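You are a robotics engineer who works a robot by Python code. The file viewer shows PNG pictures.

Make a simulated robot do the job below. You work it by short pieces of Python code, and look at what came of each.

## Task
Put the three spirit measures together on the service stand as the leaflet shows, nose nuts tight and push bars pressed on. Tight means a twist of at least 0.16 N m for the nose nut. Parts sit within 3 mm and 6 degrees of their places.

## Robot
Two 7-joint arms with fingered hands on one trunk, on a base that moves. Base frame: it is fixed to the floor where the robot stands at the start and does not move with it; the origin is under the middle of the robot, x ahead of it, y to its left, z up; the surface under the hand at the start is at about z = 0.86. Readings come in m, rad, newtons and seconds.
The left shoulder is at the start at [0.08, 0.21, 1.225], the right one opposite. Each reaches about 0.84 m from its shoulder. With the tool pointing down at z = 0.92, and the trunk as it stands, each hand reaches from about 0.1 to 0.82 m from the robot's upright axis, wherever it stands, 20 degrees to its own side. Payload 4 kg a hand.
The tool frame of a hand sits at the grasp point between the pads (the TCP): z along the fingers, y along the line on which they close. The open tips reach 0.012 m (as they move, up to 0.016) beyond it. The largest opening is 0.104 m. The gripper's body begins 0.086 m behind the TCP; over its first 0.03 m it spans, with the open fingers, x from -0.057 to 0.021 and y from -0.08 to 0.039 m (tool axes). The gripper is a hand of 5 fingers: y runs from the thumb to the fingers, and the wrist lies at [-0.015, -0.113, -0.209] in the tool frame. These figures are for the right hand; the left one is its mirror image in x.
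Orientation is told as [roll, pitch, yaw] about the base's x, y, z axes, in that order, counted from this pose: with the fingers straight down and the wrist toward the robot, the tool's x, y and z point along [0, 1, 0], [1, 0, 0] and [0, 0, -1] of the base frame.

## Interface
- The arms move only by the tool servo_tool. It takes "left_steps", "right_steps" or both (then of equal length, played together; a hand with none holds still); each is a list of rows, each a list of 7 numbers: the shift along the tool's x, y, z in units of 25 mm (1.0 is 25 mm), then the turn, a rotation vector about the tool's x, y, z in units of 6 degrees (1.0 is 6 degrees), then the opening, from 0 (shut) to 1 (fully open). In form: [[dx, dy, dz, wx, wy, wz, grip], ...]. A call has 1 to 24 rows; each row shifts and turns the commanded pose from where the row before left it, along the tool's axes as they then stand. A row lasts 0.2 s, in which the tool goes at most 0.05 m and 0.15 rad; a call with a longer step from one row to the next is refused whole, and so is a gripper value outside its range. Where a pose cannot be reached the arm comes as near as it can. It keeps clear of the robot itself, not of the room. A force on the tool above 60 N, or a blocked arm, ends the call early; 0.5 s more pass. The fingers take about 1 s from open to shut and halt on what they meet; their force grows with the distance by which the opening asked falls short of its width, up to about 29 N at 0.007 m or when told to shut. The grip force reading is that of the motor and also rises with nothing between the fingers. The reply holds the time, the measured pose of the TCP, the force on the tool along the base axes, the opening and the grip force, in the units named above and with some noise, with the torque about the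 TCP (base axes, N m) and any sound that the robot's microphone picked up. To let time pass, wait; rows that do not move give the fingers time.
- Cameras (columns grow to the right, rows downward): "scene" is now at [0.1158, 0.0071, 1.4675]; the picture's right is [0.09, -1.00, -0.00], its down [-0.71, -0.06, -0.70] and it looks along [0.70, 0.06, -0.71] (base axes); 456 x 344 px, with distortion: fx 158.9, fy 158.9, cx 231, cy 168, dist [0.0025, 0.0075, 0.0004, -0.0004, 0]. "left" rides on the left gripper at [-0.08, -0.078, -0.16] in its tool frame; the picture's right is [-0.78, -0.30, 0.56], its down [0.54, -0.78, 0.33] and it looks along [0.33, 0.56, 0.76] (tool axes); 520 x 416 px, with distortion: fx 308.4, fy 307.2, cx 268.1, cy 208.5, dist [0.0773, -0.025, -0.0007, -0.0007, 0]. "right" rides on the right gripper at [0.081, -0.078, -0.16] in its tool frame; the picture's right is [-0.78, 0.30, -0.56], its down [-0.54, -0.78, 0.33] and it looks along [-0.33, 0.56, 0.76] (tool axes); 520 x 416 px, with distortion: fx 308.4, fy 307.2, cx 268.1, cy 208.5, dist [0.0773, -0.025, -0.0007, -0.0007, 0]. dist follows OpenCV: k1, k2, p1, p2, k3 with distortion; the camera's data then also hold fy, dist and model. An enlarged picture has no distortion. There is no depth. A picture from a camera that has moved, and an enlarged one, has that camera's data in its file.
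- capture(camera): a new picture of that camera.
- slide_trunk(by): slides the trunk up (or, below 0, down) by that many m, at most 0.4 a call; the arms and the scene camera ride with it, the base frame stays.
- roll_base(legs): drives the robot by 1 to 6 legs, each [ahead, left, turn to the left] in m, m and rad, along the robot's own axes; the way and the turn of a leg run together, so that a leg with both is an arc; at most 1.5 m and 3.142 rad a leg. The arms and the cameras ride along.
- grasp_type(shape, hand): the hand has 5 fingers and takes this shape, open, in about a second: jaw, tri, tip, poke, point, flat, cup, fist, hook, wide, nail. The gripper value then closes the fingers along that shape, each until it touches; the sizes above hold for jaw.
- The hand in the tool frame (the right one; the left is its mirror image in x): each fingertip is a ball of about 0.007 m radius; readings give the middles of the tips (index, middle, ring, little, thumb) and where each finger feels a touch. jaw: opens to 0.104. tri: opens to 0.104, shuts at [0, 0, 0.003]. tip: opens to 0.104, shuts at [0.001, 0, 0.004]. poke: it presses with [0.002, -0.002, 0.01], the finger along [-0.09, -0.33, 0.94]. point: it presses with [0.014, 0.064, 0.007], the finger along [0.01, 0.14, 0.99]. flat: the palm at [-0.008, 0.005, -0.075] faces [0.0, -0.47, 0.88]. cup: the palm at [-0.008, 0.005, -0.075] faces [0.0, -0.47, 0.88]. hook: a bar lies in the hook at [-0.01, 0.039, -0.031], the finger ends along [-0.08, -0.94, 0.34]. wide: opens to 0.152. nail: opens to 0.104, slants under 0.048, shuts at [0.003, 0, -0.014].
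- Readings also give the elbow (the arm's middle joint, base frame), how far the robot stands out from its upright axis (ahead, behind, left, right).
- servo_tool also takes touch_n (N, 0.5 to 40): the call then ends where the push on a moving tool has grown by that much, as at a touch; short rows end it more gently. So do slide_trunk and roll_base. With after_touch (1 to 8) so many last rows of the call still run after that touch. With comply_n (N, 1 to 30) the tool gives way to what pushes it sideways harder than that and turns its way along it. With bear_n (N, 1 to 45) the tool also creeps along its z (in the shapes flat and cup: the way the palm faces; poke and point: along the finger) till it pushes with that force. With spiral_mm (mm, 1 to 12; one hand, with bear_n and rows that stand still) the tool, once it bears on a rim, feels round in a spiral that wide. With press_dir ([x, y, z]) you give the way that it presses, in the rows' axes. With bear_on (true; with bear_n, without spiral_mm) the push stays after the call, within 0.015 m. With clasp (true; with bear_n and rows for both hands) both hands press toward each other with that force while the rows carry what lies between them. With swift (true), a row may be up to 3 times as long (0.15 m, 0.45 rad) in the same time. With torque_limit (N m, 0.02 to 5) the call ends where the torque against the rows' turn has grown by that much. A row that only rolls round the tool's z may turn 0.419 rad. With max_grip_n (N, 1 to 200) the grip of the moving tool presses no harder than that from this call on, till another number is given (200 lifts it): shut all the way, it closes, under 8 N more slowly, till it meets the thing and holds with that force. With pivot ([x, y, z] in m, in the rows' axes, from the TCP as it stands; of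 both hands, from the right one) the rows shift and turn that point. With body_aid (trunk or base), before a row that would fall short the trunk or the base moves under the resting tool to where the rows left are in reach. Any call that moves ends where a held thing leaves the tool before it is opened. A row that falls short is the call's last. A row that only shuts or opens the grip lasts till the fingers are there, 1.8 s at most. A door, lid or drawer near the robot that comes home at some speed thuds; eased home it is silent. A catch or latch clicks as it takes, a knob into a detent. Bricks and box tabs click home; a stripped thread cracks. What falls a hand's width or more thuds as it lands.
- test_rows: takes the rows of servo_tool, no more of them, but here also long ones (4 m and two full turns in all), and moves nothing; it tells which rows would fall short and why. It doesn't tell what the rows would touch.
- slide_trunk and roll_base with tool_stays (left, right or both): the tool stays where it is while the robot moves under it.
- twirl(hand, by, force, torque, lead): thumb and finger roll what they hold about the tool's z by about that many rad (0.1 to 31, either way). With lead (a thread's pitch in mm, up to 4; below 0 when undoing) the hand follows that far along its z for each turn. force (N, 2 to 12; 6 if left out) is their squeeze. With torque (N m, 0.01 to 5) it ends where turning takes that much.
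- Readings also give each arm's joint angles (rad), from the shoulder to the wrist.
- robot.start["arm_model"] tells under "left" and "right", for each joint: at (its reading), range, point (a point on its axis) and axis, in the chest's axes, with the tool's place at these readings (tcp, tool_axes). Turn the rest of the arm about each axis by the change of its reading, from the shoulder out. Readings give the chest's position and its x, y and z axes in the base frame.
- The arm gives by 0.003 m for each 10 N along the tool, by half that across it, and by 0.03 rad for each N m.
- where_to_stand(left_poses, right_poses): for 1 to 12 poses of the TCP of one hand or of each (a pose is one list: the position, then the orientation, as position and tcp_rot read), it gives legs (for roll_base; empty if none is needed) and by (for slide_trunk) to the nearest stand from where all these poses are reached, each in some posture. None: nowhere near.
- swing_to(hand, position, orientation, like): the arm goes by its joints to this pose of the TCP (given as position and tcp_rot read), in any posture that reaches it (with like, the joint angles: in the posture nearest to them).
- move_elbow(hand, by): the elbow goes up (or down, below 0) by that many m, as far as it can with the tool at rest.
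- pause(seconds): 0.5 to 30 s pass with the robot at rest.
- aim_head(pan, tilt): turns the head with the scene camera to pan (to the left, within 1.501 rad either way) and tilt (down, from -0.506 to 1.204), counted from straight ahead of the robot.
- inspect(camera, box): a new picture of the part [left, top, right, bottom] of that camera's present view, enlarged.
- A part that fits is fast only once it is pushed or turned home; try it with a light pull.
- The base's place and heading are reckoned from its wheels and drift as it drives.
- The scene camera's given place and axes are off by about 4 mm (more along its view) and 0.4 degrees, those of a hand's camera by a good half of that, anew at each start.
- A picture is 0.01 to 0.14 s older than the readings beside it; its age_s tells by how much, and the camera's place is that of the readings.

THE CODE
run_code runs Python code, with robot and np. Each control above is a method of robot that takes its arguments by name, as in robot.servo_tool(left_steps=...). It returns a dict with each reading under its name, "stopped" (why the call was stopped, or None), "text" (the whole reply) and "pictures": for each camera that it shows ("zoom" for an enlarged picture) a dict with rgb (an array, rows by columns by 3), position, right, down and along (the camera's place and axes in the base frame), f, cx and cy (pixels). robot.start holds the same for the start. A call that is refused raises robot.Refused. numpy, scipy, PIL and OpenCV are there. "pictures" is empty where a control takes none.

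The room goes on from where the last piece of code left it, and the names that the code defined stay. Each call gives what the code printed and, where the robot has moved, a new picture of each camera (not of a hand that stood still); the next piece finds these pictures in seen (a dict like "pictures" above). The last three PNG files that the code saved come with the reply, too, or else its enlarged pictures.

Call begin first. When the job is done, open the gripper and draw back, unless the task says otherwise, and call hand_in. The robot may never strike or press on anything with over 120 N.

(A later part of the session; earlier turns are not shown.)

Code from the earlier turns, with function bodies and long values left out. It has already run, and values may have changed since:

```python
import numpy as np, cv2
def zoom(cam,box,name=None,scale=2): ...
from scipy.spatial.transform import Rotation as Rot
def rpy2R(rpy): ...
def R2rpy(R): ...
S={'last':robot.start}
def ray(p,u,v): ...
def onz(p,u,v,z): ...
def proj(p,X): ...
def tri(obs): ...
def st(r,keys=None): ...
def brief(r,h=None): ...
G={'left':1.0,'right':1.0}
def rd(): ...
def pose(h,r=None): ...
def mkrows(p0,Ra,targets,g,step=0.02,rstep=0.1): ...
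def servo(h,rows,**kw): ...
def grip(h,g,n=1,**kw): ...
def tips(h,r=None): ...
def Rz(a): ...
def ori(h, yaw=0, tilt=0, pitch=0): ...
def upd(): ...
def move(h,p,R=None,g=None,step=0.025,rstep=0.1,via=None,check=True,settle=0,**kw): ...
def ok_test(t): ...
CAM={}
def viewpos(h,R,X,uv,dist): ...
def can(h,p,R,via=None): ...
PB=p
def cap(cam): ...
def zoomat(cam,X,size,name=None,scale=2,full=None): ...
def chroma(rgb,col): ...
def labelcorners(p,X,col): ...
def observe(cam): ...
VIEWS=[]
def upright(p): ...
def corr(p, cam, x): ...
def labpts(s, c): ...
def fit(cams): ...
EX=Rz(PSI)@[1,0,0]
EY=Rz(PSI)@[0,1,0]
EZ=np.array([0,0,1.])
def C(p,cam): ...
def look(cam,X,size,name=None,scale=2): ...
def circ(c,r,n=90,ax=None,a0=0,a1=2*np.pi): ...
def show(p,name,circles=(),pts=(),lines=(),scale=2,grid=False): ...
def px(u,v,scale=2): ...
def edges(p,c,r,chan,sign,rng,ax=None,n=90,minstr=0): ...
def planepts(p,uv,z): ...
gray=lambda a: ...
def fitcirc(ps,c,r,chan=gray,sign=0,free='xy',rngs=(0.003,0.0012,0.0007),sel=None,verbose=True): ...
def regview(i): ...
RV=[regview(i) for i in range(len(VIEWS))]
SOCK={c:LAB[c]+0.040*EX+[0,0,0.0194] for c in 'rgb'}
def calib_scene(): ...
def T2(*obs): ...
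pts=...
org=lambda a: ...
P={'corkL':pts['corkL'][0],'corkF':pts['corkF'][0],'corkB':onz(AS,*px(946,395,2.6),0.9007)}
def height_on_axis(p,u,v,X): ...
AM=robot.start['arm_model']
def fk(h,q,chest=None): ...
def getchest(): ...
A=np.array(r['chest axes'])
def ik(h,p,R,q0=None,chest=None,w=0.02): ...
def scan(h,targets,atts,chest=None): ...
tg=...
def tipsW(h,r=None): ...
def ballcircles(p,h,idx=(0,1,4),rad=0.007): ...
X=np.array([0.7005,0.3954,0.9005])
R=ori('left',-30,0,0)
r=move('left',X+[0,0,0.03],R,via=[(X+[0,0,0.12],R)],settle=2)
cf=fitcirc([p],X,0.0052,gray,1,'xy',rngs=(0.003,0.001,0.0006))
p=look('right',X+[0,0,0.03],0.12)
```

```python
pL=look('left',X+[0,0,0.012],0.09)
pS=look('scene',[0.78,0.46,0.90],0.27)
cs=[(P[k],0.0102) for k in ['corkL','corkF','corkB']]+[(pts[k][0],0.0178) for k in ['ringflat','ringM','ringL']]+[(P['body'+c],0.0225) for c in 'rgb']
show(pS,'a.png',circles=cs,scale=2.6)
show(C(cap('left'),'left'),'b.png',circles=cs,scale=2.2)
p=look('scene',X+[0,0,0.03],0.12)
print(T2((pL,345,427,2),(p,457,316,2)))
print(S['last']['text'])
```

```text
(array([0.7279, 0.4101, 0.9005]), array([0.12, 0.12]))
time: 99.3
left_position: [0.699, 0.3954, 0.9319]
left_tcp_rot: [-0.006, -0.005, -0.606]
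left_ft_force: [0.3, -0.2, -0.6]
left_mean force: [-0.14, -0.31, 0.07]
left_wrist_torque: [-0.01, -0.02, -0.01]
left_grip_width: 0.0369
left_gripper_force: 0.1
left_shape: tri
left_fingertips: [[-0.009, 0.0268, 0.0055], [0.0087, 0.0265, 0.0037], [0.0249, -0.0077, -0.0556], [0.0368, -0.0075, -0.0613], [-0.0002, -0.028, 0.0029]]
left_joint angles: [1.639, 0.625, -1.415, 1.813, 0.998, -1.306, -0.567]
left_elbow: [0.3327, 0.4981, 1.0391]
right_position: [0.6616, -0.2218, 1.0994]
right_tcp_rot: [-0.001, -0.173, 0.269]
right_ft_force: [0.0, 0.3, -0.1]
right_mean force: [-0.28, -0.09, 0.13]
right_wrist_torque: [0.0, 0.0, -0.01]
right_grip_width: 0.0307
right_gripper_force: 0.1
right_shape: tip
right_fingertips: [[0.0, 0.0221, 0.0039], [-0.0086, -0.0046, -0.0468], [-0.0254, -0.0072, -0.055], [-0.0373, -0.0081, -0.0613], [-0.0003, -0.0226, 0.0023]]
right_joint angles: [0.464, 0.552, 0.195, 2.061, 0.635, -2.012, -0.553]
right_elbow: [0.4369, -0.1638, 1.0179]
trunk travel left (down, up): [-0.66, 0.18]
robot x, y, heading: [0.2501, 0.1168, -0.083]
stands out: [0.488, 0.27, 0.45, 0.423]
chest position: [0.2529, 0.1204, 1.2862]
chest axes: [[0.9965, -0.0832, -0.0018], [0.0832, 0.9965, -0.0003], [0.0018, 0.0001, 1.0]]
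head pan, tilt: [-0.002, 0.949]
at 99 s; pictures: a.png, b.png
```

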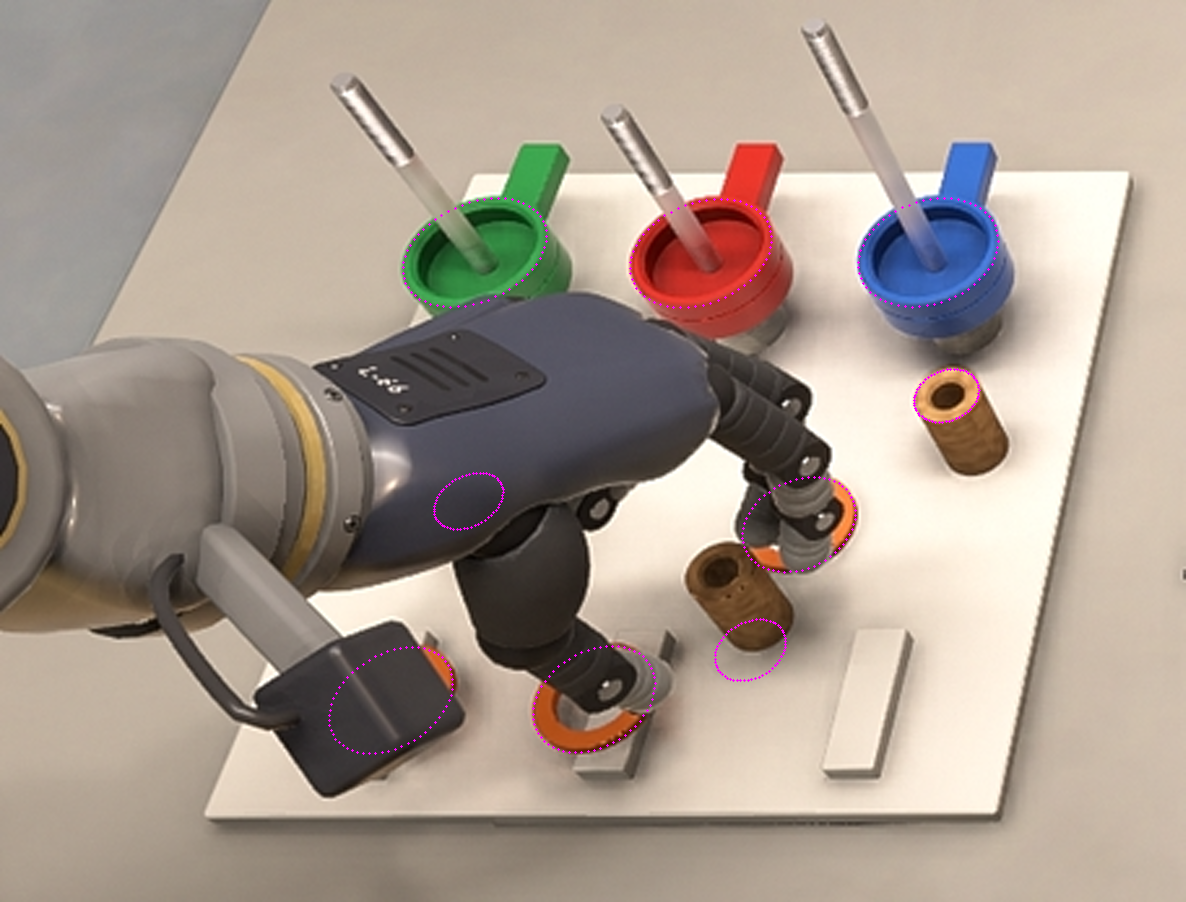

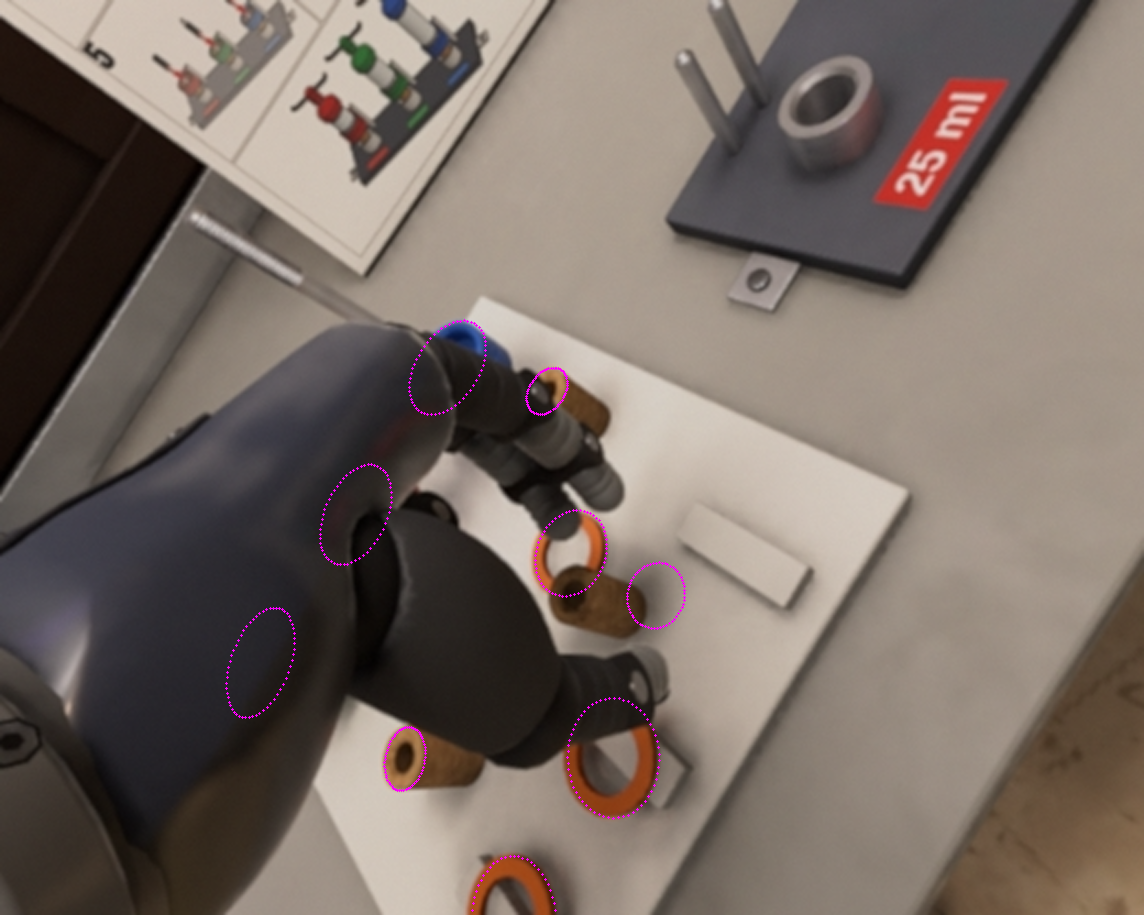

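```python
X=np.array([0.7279,0.4101,0.9005])
R=ori('left',-30,0,0)
r=move('left',X+[0,0,0.03],R,step=0.015); brief(r,'left')
r=upd(); brief(r,'left')
p=look('left',X+[0,0,0.012],0.09)
cf=fitcirc([p],X,0.0052,gray,1,'xy',rngs=(0.003,0.001,0.0006))
show(p,'a.png',circles=ballcircles(p,'left')+[(cf[:3],0.0102),(cf[:3]-[0,0,0.034],0.0102)],pts=[pose('left')[0]])
p=look('scene',X+[0,0,0.03],0.12)
show(p,'b.png',circles=ballcircles(p,'left')+[(cf[:3],0.0102)],pts=[pose('left')[0]])
```

```text
left p=[0.7292 0.4103 0.9305] rpy=[-0.003  0.005 -0.61 ] F=[0.6, -0.1, -0.4] T=[0.03, 0.0, -0.04] w=0.0369 gf=0.0
  left joints allow a turn about the tool's z of: [2.793, -2.094]
left p=[0.729  0.4102 0.9305] rpy=[-0.003  0.005 -0.61 ] F=[0.6, 0.0, 0.3] T=[0.0, 0.02, 0.0] w=0.0369 gf=0.0
  left_mean force: [0.14, -0.1, -0.26]
  right_mean force: [0.14, 0.05, 0.07]
circle [0.7278 0.4102 0.9005 0.0052] inl 86 / 90
at 101 s; pictures: scene, left, a.png, b.png
```

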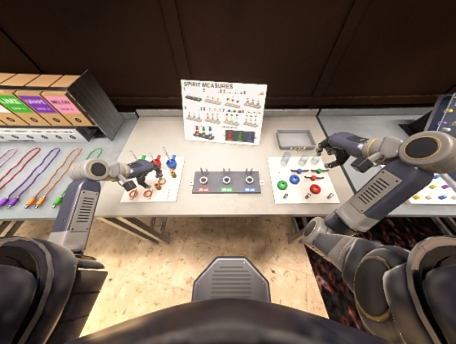

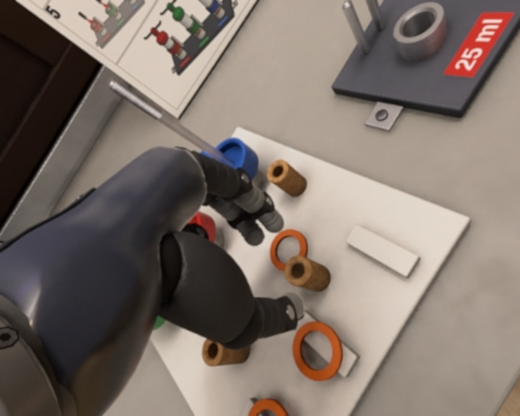

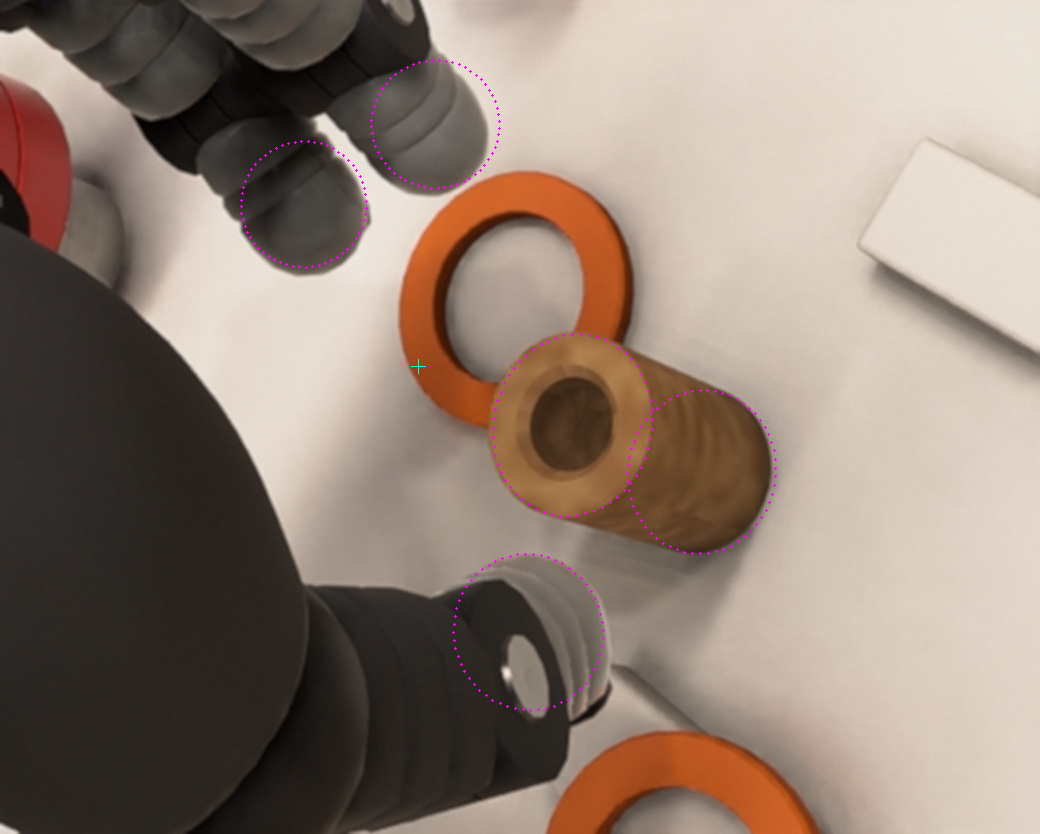

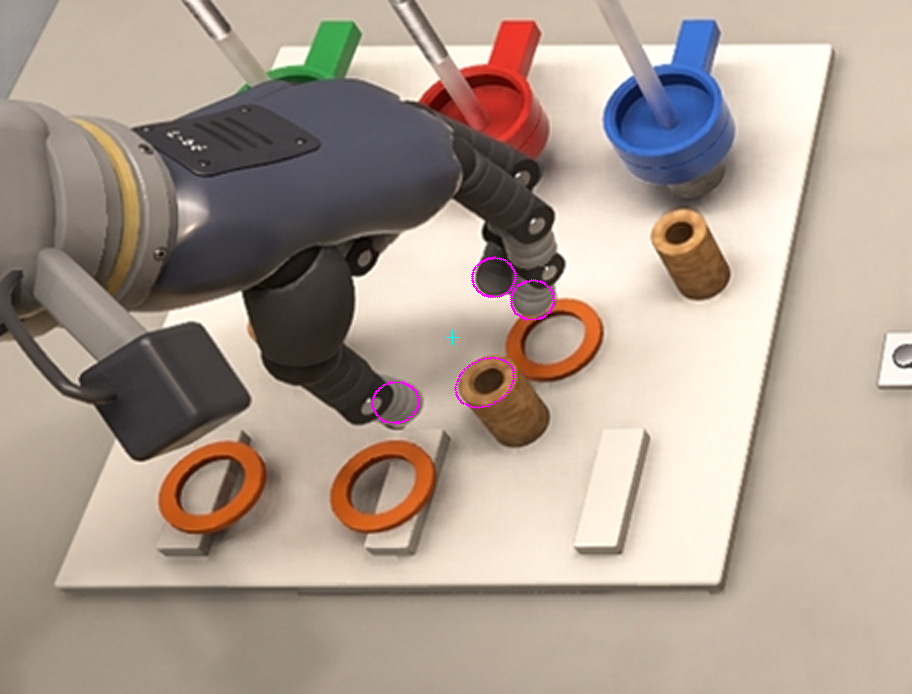

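```python
for v in VIEWS:
    h=v['cam'];p0,Ra=pose(h,v['r']);f=v['full']
    Rc=np.stack([f['right'],f['down'],f['along']],1)
    ch=(np.array(v['r']['chest position']),np.array(v['r']['chest axes']).T)
    pf,Rf,_=fk(h,v['r'][h+'_joint angles'],ch)
    print(h,(Ra.T@(f['position']-p0)*1000).round(1),(Rot.from_matrix(CAM[h]['R'].T@Ra.T@Rc).as_rotvec()*1000).round(1),'fk',((pf-p0)*1000).round(1),(Rot.from_matrix(Rf@Ra.T).as_rotvec()*1000).round(1),ch[0])
for i in range(3):
    r=upd();f=cap('left');print(r['left_position'],r['left_tcp_rot'],f['position'],f['along'])
```

```text
right [  82.1  -77.8 -159.7] [-1.6  1.1  0.1] fk [-4.6  0.5  1.5] [-0.6 -2.6 -0.7] [0.2522 0.1205 1.2832]
right [  81.2  -76.7 -159.1] [ 0.4  2.2 -1. ] fk [-0.2  2.6  1.3] [ 0.6 -4.4  0.7] [0.2556 0.1211 1.2858]
right [  80.3  -76.7 -160.1] [ 0.5 -0.7 -1.3] fk [-4.2  0.   2.5] [ 0.7 -2.8  1.7] [0.2528 0.1194 1.2842]
right [  80.3  -77.5 -159.7] [-0.6  0.7  1.5] fk [-1.7 -0.6  0.7] [ 0.3 -3.1 -0.8] [0.2542 0.1198 1.2839]
right [  82.2  -78.7 -159.8] [-0.2  1.8 -2.1] fk [-3.1 -1.   1.2] [ 0.4 -3.7 -0.8] [0.2547 0.1191 1.2857]
right [  80.5  -77.3 -157.9] [-2.7  1.2 -2.9] fk [-0.9  0.1  0.9] [-0.8 -3.9  1. ] [0.2544 0.1201 1.285 ]
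right [  80.7  -79.2 -160.7] [-2.  -0.4 -1. ] fk [-1.8  0.3  0.6] [ 1.  -2.6  0.3] [0.2539 0.1207 1.2845]
right [  79.2  -78.6 -158.9] [ 0.1 -0.6 -1.6] fk [-2.3 -1.6  0.3] [-0.9 -0.9  1.1] [0.2542 0.1211 1.2856]
left [ -79.9  -79.  -160.1] [1.3 1.1 0.8] fk [-3.8  1.   0.8] [-0.1 -3.5  0.9] [0.2533 0.1202 1.2853]
left [ -79.6  -78.4 -159.3] [ 3.6  0.5 -1.4] fk [-2.4  0.9  0.7] [-2.4 -3.5 -1. ] [0.2535 0.1204 1.2853]
left [ -80.3  -78.8 -160.1] [2.5 0.4 0.7] fk [-3.   1.5  2.3] [-0.7 -4.7 -0.4] [0.2533 0.1213 1.2854]
left [ -79.4  -79.4 -160.1] [ 4.7  2.2 -0.4] fk [-2.6  1.3  2.3] [-0.8 -0.5  0.6] [0.253  0.1203 1.2858]
left [ -79.2  -77.2 -159.3] [ 2.   0.8 -1.1] fk [-1.9 -1.   1. ] [-1.1 -1.5 -0.8] [0.2547 0.12   1.2846]
left [ -78.5  -79.  -160. ] [ 2.9 -0.3 -0.3] fk [-2.1 -0.1  1.5] [-0.5 -4.6  0.3] [0.2541 0.1198 1.2866]
left [ -79.3  -79.3 -160.6] [ 3.2 -0.7  2.1] fk [-2.5  1.2  0.5] [ 1.  -4.7  0. ] [0.2541 0.1208 1.2847]
left [ -79.1  -76.3 -159.8] [ 2.9  1.1 -1.6] fk [-1.2  0.3  1.7] [-0.4 -3.4  2.2] [0.2527 0.1194 1.2851]
left [ -79.8  -78.1 -159.3] [2.6 0.2 0.6] fk [-0.9 -0.4  2.5] [-0.2 -3.6  0.5] [0.2539 0.1199 1.2867]
left [ -78.9  -79.  -161.2] [ 1.6 -1.  -0.8] fk [-4.5  2.   1.6] [ 0.2 -1.6  1.6] [0.2522 0.121  1.2828]
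[0.7289, 0.41, 0.9305] [-0.003, 0.005, -0.61] [0.6193 0.3896 1.0906] [ 0.6433 -0.044  -0.7643]
[0.7289, 0.4101, 0.9305] [-0.003, 0.005, -0.61] [0.6193 0.3896 1.0906] [ 0.6433 -0.044  -0.7643]
[0.7289, 0.4101, 0.9305] [-0.003, 0.005, -0.61] [0.6193 0.3896 1.0906] [ 0.6433 -0.044  -0.7643]
at 102 s; pictures: scene
```

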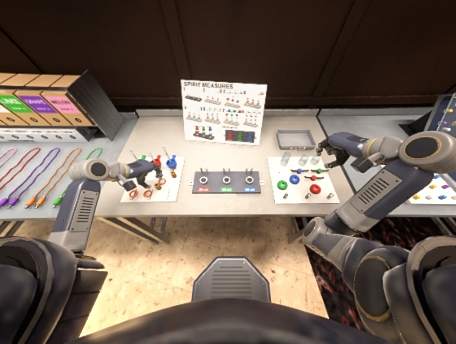

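```python
MOUNT={'left':dict(t=np.array([-0.0795,-0.0785,-0.160]),R=None),'right':dict(t=np.array([0.0808,-0.0778,-0.1595]),R=None)}
for h in MOUNT:
    Rs=[];ts=[]
    for v in VIEWS:
        if v['cam']==h:
            p0,Ra=pose(h,v['r']);f=v['full'];Rc=np.stack([f['right'],f['down'],f['along']],1)
            Rs.append(Ra.T@Rc);ts.append(Ra.T@(f['position']-p0))
    MOUNT[h]['R']=Rot.from_matrix(np.array(Rs)).mean().as_matrix();print(h,np.mean(ts,0),np.std(ts,0))
MOUNT['left']['t']=np.array([-0.0796,-0.0782,-0.160]);MOUNT['right']['t']=np.array([0.0809,-0.0779,-0.1598])
def campose(h,f=None):
    f=f or cap(h);Rc=np.stack([f['right'],f['down'],f['along']],1);u,_,vt=np.linalg.svd(Rc);Rc=u@vt
    R=Rc@MOUNT[h]['R'].T;return np.array(f['position'])-R@MOUNT[h]['t'],R
def rel(h,d,g=None,n=1,tail=0,**kw):
    R=pose(h)[1];g=G[h] if g is None else g
    row=[float(a) for a in R.T@np.array(d,float)/0.025/n]+[0,0,0,float(g)]
    return servo(h,[row]*n+[[0,0,0,0,0,0,float(g)]]*tail,**kw)
tot=np.zeros(3);pc0=campose('left')[0]
for d in [(0,0,0),(.001,0,0),(.001,0,0),(.001,0,0),(0,.001,0),(0,.001,0),(-.001,0,0),(-.002,0,0),(0,-.002,0),(0,0,-.003),(0,0,.003)]:
    tot+=d;r=rel('left',d,tail=1);pc,Rc=campose('left')
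    p=look('left',X,0.06);cf=fitcirc([p],X,0.0052,gray,1,'xy',rngs=(0.003,0.001,0.0006),verbose=False)
    print('cmd',(tot*1000).round(1),'tcp',((np.array(r['left_position'])-pc0)*1000).round(1),'cam',((pc-pc0)*1000).round(1),'cork',((cf[:2]-X[:2])*1000).round(2),R2rpy(Rc))
```

```text
left [-0.0794 -0.0784 -0.16  ] [0.0005 0.001  0.0006]
right [ 0.0808 -0.0778 -0.1595] [0.0009 0.0009 0.0008]
cmd [0. 0. 0.] tcp [ 0.7 -0.1  0.4] cam [0. 0. 0.] cork [-0.22  0.05] [-0.0022  0.0044 -0.6093]
cmd [1. 0. 0.] tcp [ 1.1 -0.5 -0.7] cam [ 1.6 -0.3 -0. ] cork [ 0.87 -0.21] [-0.0014  0.0045 -0.6081]
cmd [2. 0. 0.] tcp [3.7 0.1 0.8] cam [3.  1.1 0.1] cork [0.76 0.78] [-0.0004  0.0043 -0.6096]
cmd [3. 0. 0.] tcp [ 3.5 -0.1 -0.3] cam [3.4 0.6 0.2] cork [ 0.03 -0.11] [-0.0014  0.0041 -0.6072]
cmd [3. 1. 0.] tcp [3.5 0.9 0. ] cam [3.6 2.3 0.4] cork [0.23 0.97] [-0.0007  0.0052 -0.6078]
cmd [3. 2. 0.] tcp [3.5 1.2 0.3] cam [3.6 2.6 0.7] cork [0.22 0.91] [-0.0009  0.0049 -0.6078]
cmd [2. 2. 0.] tcp [3.6 3.3 0.9] cam [3.9 2.6 0.4] cork [0.94 0.2 ] [-0.0005  0.0021 -0.6076]
cmd [0. 2. 0.] tcp [0.9 2.5 1.3] cam [0.6 2.5 1.3] cork [0.38 0.65] [-0.0006  0.0048 -0.6077]
cmd [0. 0. 0.] tcp [ 0.7 -0.5 -0.4] cam [ 1.4 -0.6 -0.2] cork [ 0.89 -0.95] [ 0.      0.0033 -0.6092]
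cmd [ 0.  0. -3.] tcp [ 0.8 -0.5 -3. ] cam [ 0.8 -0.5 -2.9] cork [ 0.26 -0.77] [-0.0017  0.0036 -0.6097]
cmd [0. 0. 0.] tcp [ 0.6  1.6 -0.3] cam [1.2 0.4 0.1] cork [ 0.8  -0.05] [-0.0017  0.0037 -0.6079]
at 109 s; pictures: scene, 312_zoom.png, 316_zoom.png, 320_zoom.png
```

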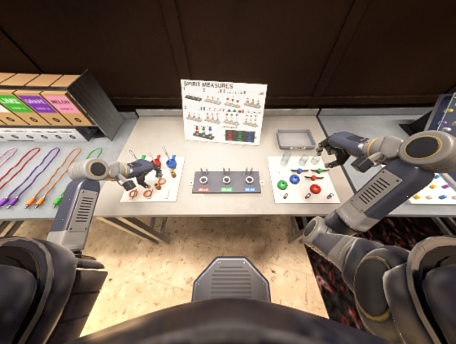

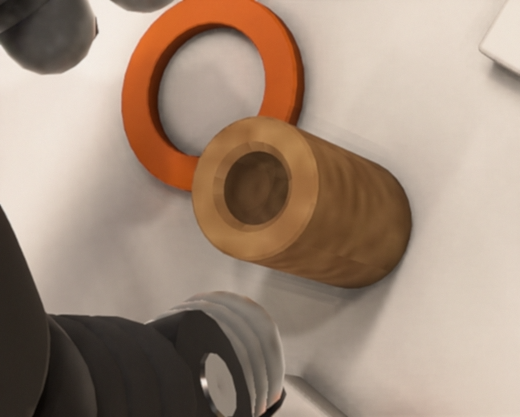

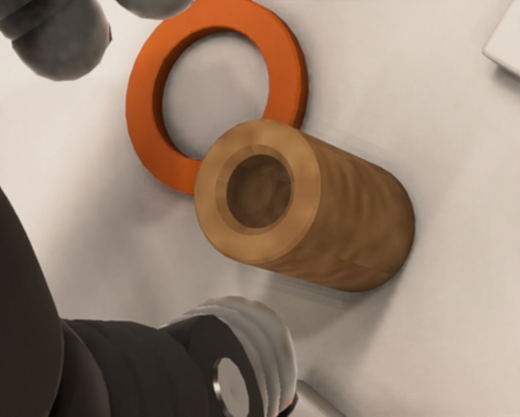

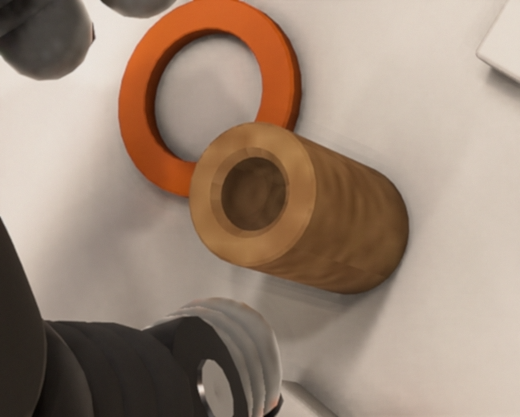

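```python
def to(h,p,R=None,g=None,step=0.01,rstep=0.06,**kw):
    # move so that the camera-derived TCP goes to p (same frame as the pictures just taken)
    p0,Ra=campose(h)
    rows=mkrows(p0,Ra,[(p,Ra if R is None else R)],G[h] if g is None else g,step,rstep)
    r=servo(h,rows,**kw)
    if r['stopped']: print('STOPPED',r['stopped'])
    return r
def touch(r=None,h='left'):
    r=r or S['last']; return [l for l in r['text'].split('\n') if 'touch' in l or 'sound' in l or 'heard' in l]
pc,Rc=campose('left')
r=to('left',cf[:3]-0.0006*Rc[:,1]-[0,0,0.0025],touch_n=3); brief(r,'left')
p=look('left',X,0.07);cf=fitcirc([p],X,0.0052,gray,1,'xy',rngs=(0.003,0.001,0.0006));pc,Rc=campose('left');print('cork in tool',Rc.T@(cf[:3]-pc))
show(p,'a.png')
r=grip('left',0.0,max_grip_n=10); print(r['text'])
p=look('left',X,0.07);cf=fitcirc([p],X,0.0052,gray,1,'xy',rngs=(0.003,0.001,0.0006));pc,Rc=campose('left');print('cork in tool',Rc.T@(cf[:3]-pc))
show(p,'b.png',circles=ballcircles(p,'left')+[(cf[:3],0.0102),(cf[:3]-[0,0,0.034],0.0102)])
```

```text
left p=[0.7275 0.4112 0.8986] rpy=[-0.002  0.001 -0.61 ] F=[0.4, 0.8, 0.8] T=[0.02, 0.01, 0.0] w=0.0369 gf=0.1
  left joints allow a turn about the tool's z of: [2.793, -2.269]
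circle [0.7295 0.4102 0.9005 0.0052] inl 73 / 90
cork in tool [ 0.0007  0.0014 -0.0015]
time: 111.7
left_position: [0.7274, 0.411, 0.8988]
left_tcp_rot: [-0.001, 0.003, -0.608]
left_ft_force: [0.3, 0.6, -0.4]
left_mean force: [0.15, -0.06, 0.09]
left_wrist_torque: [-0.02, 0.02, -0.01]
left_grip_width: 0.0108
left_gripper_force: 9.0
left_shape: tri
left_fingertips: [[-0.009, 0.0106, 0.0044], [0.0087, 0.0128, 0.0039], [0.0249, -0.0067, -0.0569], [0.0374, -0.0075, -0.0634], [0.0, -0.0161, 0.0024]]
left_touch: [[-0.0064, 0.0069, 0.0037], [0.0063, 0.0072, 0.005], -, -, [-0.0013, -0.0116, 0.003]]
left_joint angles: [1.538, 0.644, -1.381, 1.641, 1.012, -1.211, -0.639]
left_elbow: [0.3464, 0.5024, 1.042]
right_position: [0.6616, -0.2217, 1.0994]
right_tcp_rot: [-0.001, -0.173, 0.269]
right_ft_force: [0.3, -0.2, 0.3]
right_mean force: [-0.11, 0.08, 0.04]
right_wrist_torque: [0.01, 0.02, -0.01]
right_grip_width: 0.0307
right_gripper_force: 0.1
right_shape: tip
right_fingertips: [[0.0, 0.0221, 0.0039], [-0.0086, -0.0046, -0.0468], [-0.0254, -0.0072, -0.055], [-0.0373, -0.0081, -0.0613], [-0.0003, -0.0226, 0.0023]]
right_joint angles: [0.464, 0.555, 0.195, 2.061, 0.637, -2.018, -0.552]
right_elbow: [0.4351, -0.1672, 1.0187]
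left joints allow a turn about the tool's z of: [2.793, -2.269]
trunk travel left (down, up): [-0.66, 0.18]
robot x, y, heading: [0.2501, 0.1168, -0.083]
stands out: [0.505, 0.27, 0.454, 0.423]
chest position: [0.2535, 0.1211, 1.2842]
chest axes: [[0.9965, -0.0832, -0.0019], [0.0832, 0.9965, -0.0003], [0.0019, 0.0001, 1.0]]
head pan, tilt: [-0.002, 0.949]
circle [0.7299 0.4127 0.9005 0.0052] inl 61 / 90
cork in tool [ 0.0031  0.0002 -0.0012]
at 112 s; pictures: scene, left, a.png, b.png
```

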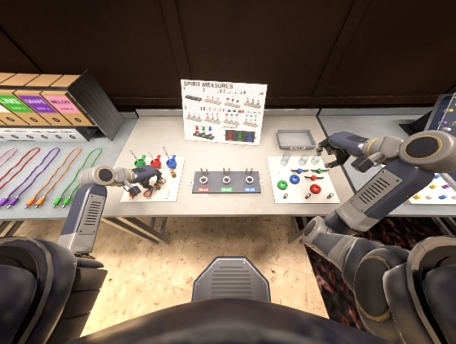

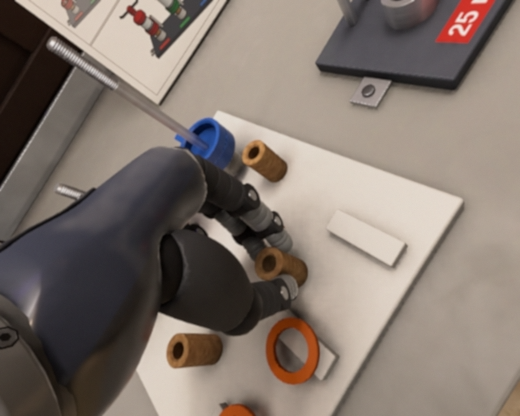

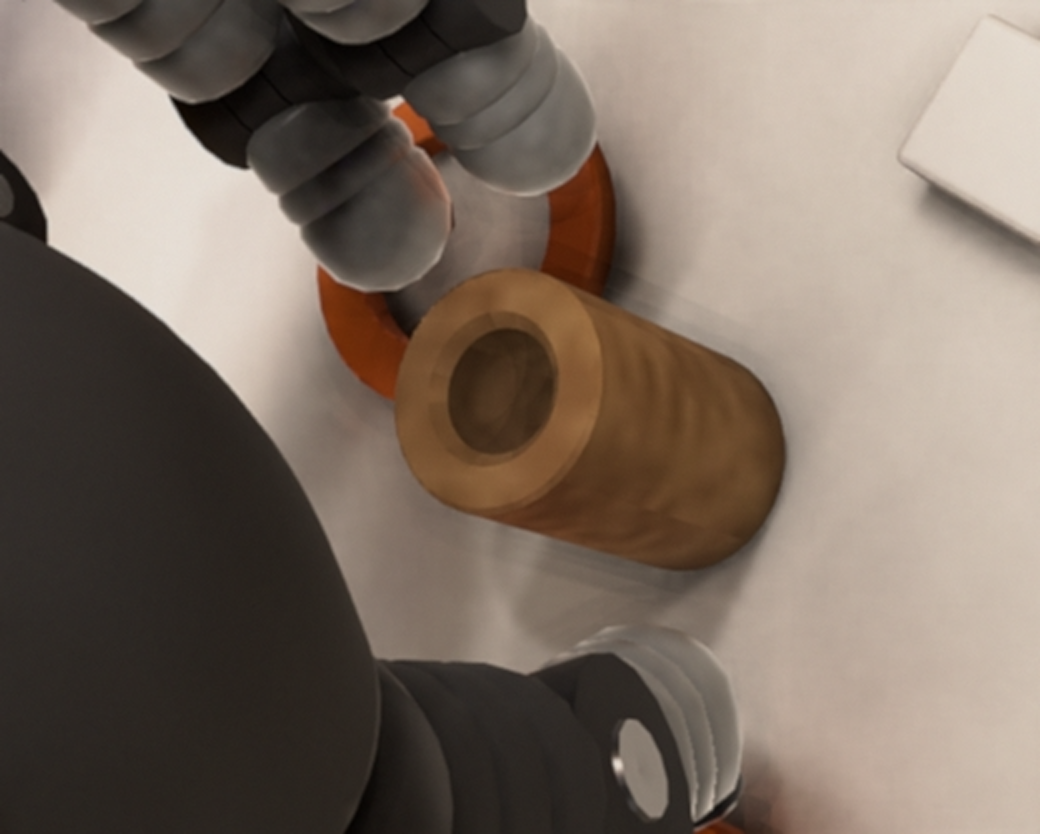

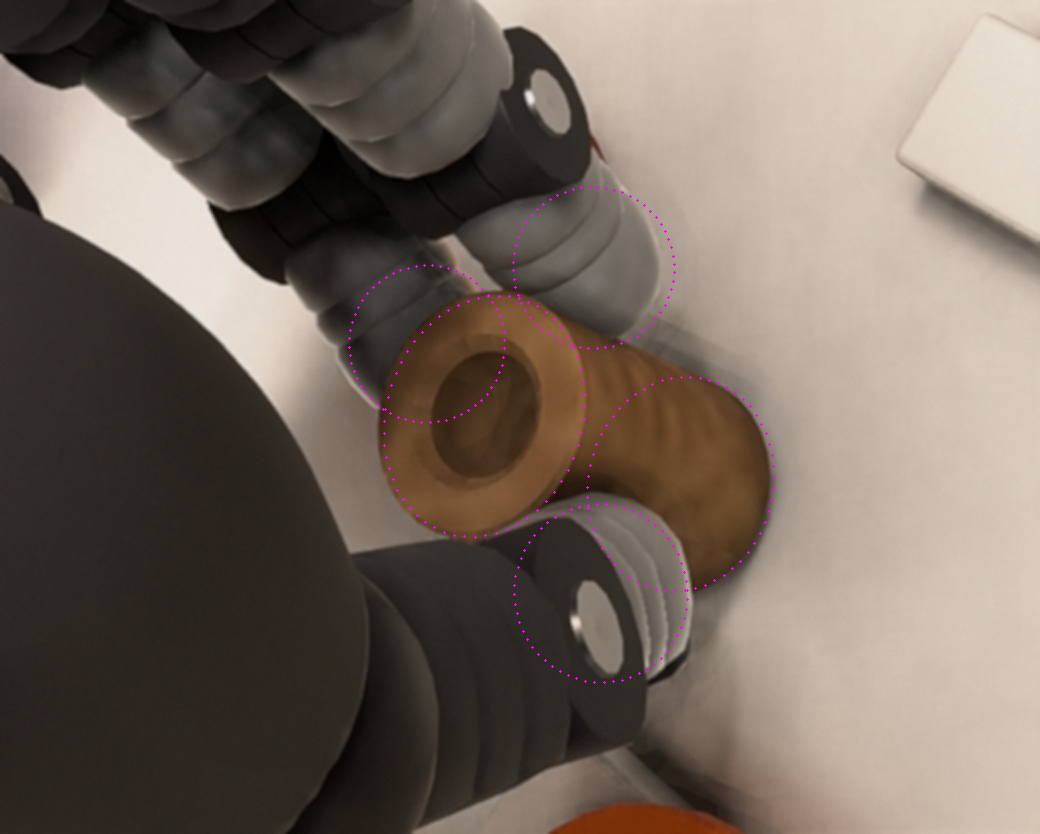

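```python
pc,Rc=campose('left')
HELD={'left':dict(top=Rc.T@(cf[:3]-pc),ax=Rc.T@EZ)}
r=rel('left',[0,0,0.06],n=4); brief(r,'left')
p=look('left',pose('left')[0],0.07)
def held(h,f=None):
    pc,Rc=campose(h,f);return pc+Rc@HELD[h]['top'],Rc@HELD[h]['ax']
t,ax=held('left');cf2=fitcirc([p],t,0.0052,gray,1,'xy',rngs=(0.002,0.001,0.0006));print('shift in hand',(cf2[:3]-t)*1000)
R=ori('left',-50,0,0)
tgt=SOCK['b']+[0,0,0.034+0.008]-R@HELD['left']['top']
r=move('left',tgt,R,via=[([0.70,0.25,0.985],R),([tgt[0],tgt[1],0.985],R)]); brief(r,'left')
# pins
pin=[tri([(RV[0],179,138),(RV[7],153.5,254.5),(RV[17],305,131)])]
print(pin)
Rr=ori('right',60,25,0)
print(viewpos('right',Rr,SOCK['b'],(150,180),0.33))
p=look('left',SOCK['b']+[0,0,0.02],0.09);t,ax=held('left')
show(p,'a.png',circles=[(t,0.0102),(t-0.034*ax,0.0102),(SOCK['b'],0.0167)])
p=look('right',SOCK['b']+[0,0,0.02],0.09)
if p: show(p,'b.png',circles=[(t,0.0102),(t-0.034*ax,0.0102),(SOCK['b'],0.0167)])
```

```text
left p=[0.7284 0.4111 0.9585] rpy=[-0.001  0.003 -0.608] F=[0.1, -0.4, 0.0] T=[-0.01, -0.01, 0.01] w=0.0104 gf=10.2
  left_touch: [[-0.0053, 0.0068, 0.0046], [0.0065, 0.0078, 0.0035], None, None, [0.0005, -0.0092, 0.0032]]
  left joints allow a turn about the tool's z of: [2.793, -1.92]
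circle [0.7299 0.4129 0.9584 0.0052] inl 84 / 90
shift in hand [ 0.6948 -0.4315  0.    ]
left p=[ 0.7211 -0.006   0.9308] rpy=[ 0.002  0.001 -0.959] F=[0.6, -0.6, -0.3] T=[0.01, 0.0, -0.03] w=0.0102 gf=10.0
  left_touch: [[-0.006, 0.0067, 0.0032], [0.0065, 0.0084, 0.0048], None, None, [-0.0003, -0.01, 0.003]]
  left joints allow a turn about the tool's z of: [1.92, -2.618]
[(array([0.7764, 0.1005, 0.9204]), [0.008829673670754285, 0.007484472145135083, 0.016053041040021112])]
[ 0.7865 -0.1453  0.9711]
at 118 s; pictures: scene, left, a.png, b.png
```

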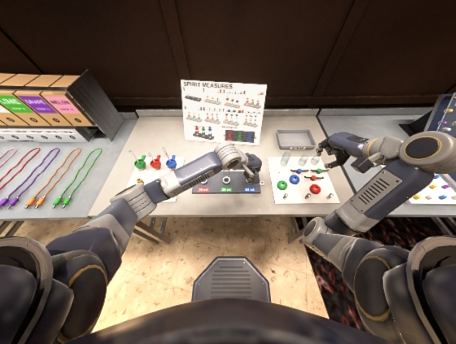

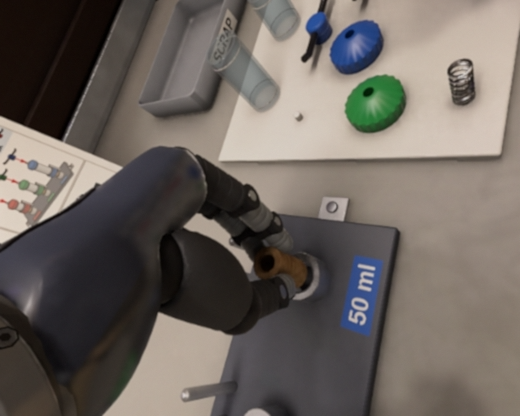

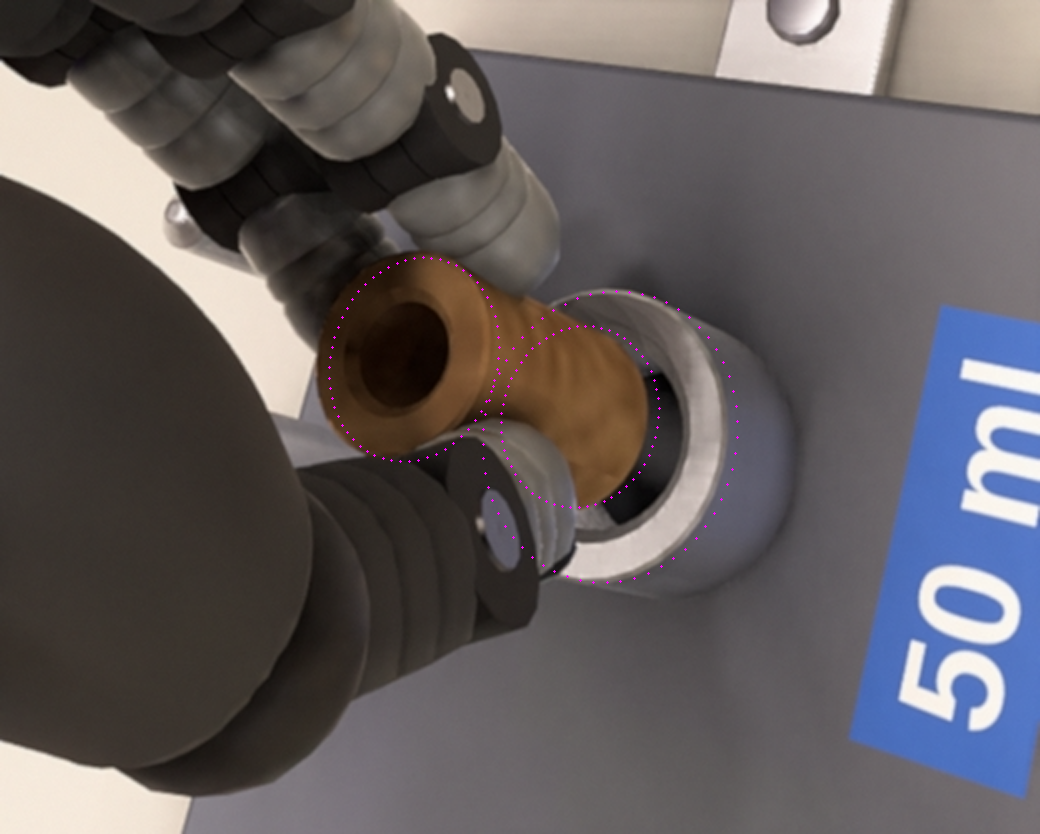

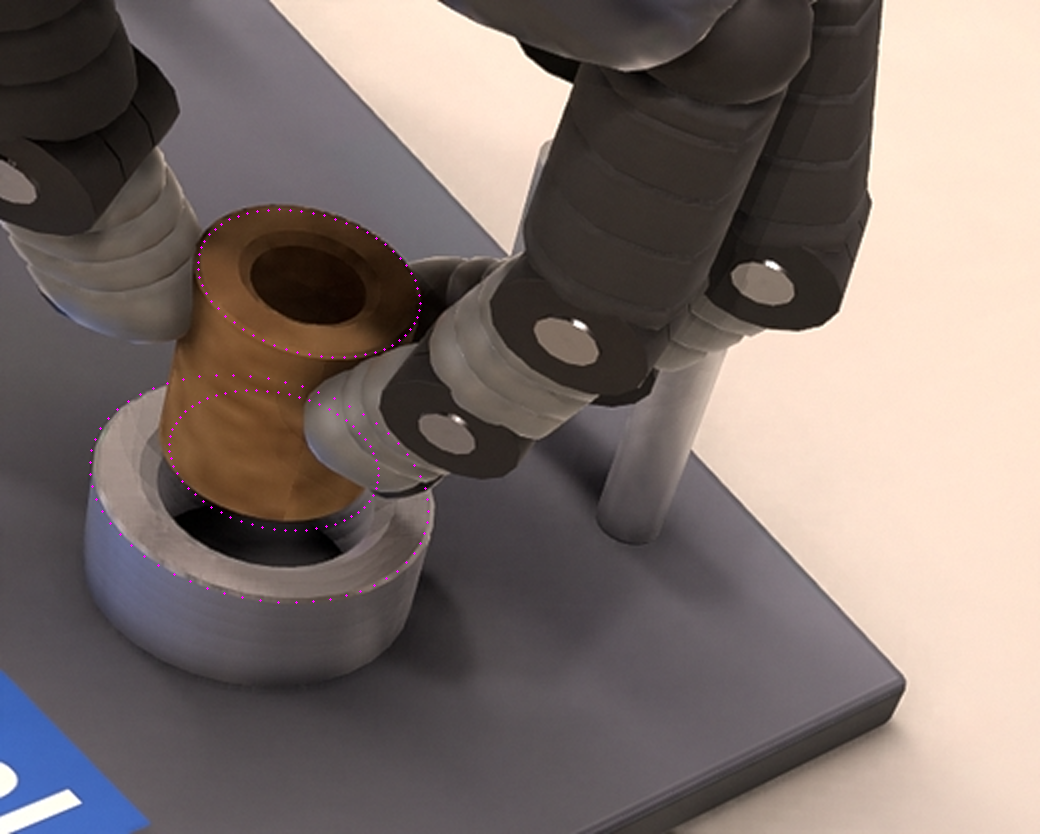

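```python
pb=onz(PB,*px(233,373,2.5),0.871);print('pin',(pb-onz(PB,*px(248,456,2.5),0.891))@np.stack([EX,EY],1),height_on_axis(PB,*px(210,286,2.5),pb))
def lower(h,dist,touch_n=4,step=0.003,**kw):
    z0=pose(h)[0][2];n=int(np.ceil(dist/step))
    r=rel(h,[0,0,-dist],n=n,touch_n=touch_n,**kw)
    print('lowered %.1f of %.1f mm'%((z0-r[h+'_position'][2])*1000,dist*1000),'stop:',r['stopped'],'F',r[h+'_ft_force'],'z',r[h+'_position'][2],[l for l in r['text'].split('\n') if 'sound' in l])
    return r
r=lower('left',0.024,4)
p=look('right',SOCK['b']+[0,0,0.015],0.08,'a.png')
```

```text
pin [0.0451 0.0124] (np.float64(0.9216863467407758), np.float64(2.746507237531874e-05))
lowered 23.2 of 24.0 mm stop: None F [2.6, 0.4, 0.4] z 0.9076 []
at 120 s; pictures: scene, left, a.png
```

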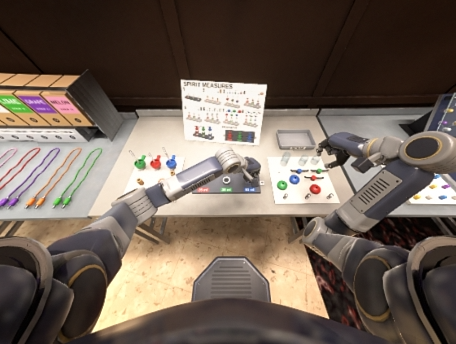

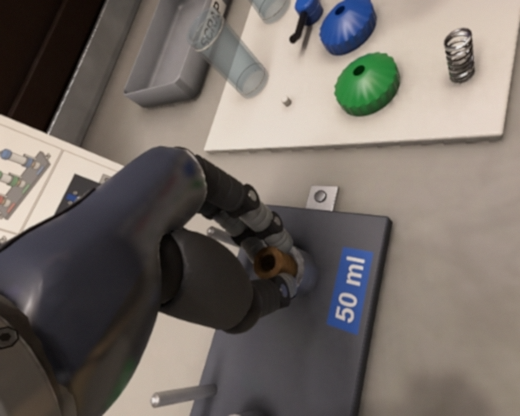

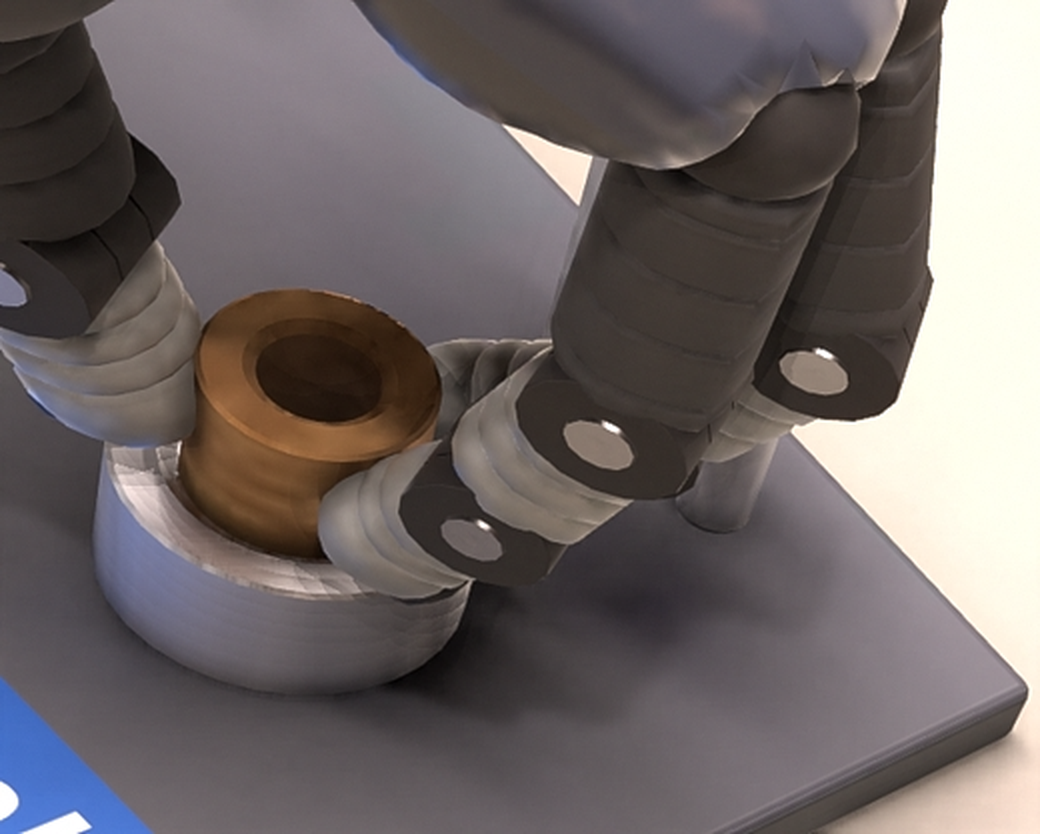

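```python
rel('left',[0.0006,0,0])
r=lower('left',0.008,5,step=0.001)
r=upd();print(r['left_mean force'],r['left_position'],r['left_touch'])
r=grip('left',0.30); brief(r,'left')
r=rel('left',[0,0,0.035],n=3)
pL=look('left',SOCK['b']+[0,0,0.01],0.07);pR=look('right',SOCK['b']+[0,0,0.01],0.07)
c=fitcirc([pL,pR],SOCK['b']+[0,0,0.014],0.0052,gray,1,'xyz',rngs=(0.002,0.001,0.0006));print((c[:3]-SOCK['b'])*1000)
show(pL,'a.png',circles=[(c[:3],0.0102),(SOCK['b'],0.0167)]);show(pR,'b.png',circles=[(c[:3],0.0102),(SOCK['b'],0.0167)])
```

```text
lowered 2.5 of 8.0 mm stop: stopped in row 7 (left hand): the force on the tool changed by as much as was asked; the commanded pose now lies on the row's line, as far along as the tool got F [1.1, 0.6, 1.0] z 0.9052 []
[1.51, 0.97, 1.86] [0.7221, -0.0065, 0.9052] [[-0.0052, 0.0071, 0.0058], [0.0073, 0.0078, 0.0046], None, None, [0.0003, -0.0099, 0.0032]]
left p=[ 0.7219 -0.007   0.9036] rpy=[ 0.002 -0.003 -0.96 ] F=[-0.2, 0.5, 0.2] T=[0.05, -0.03, -0.01] w=0.0321 gf=0.0
  left_mean force: [0.05, 0.18, 0.54]
  right_mean force: [0.07, 0.21, -0.1]
  left joints allow a turn about the tool's z of: [1.745, -2.618]
circle [ 0.725  -0.0037  0.9038  0.0052] inl 169 / 180
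[ 0.5939 -0.1863 12.7493]
at 126 s; pictures: scene, left, a.png, b.png
```

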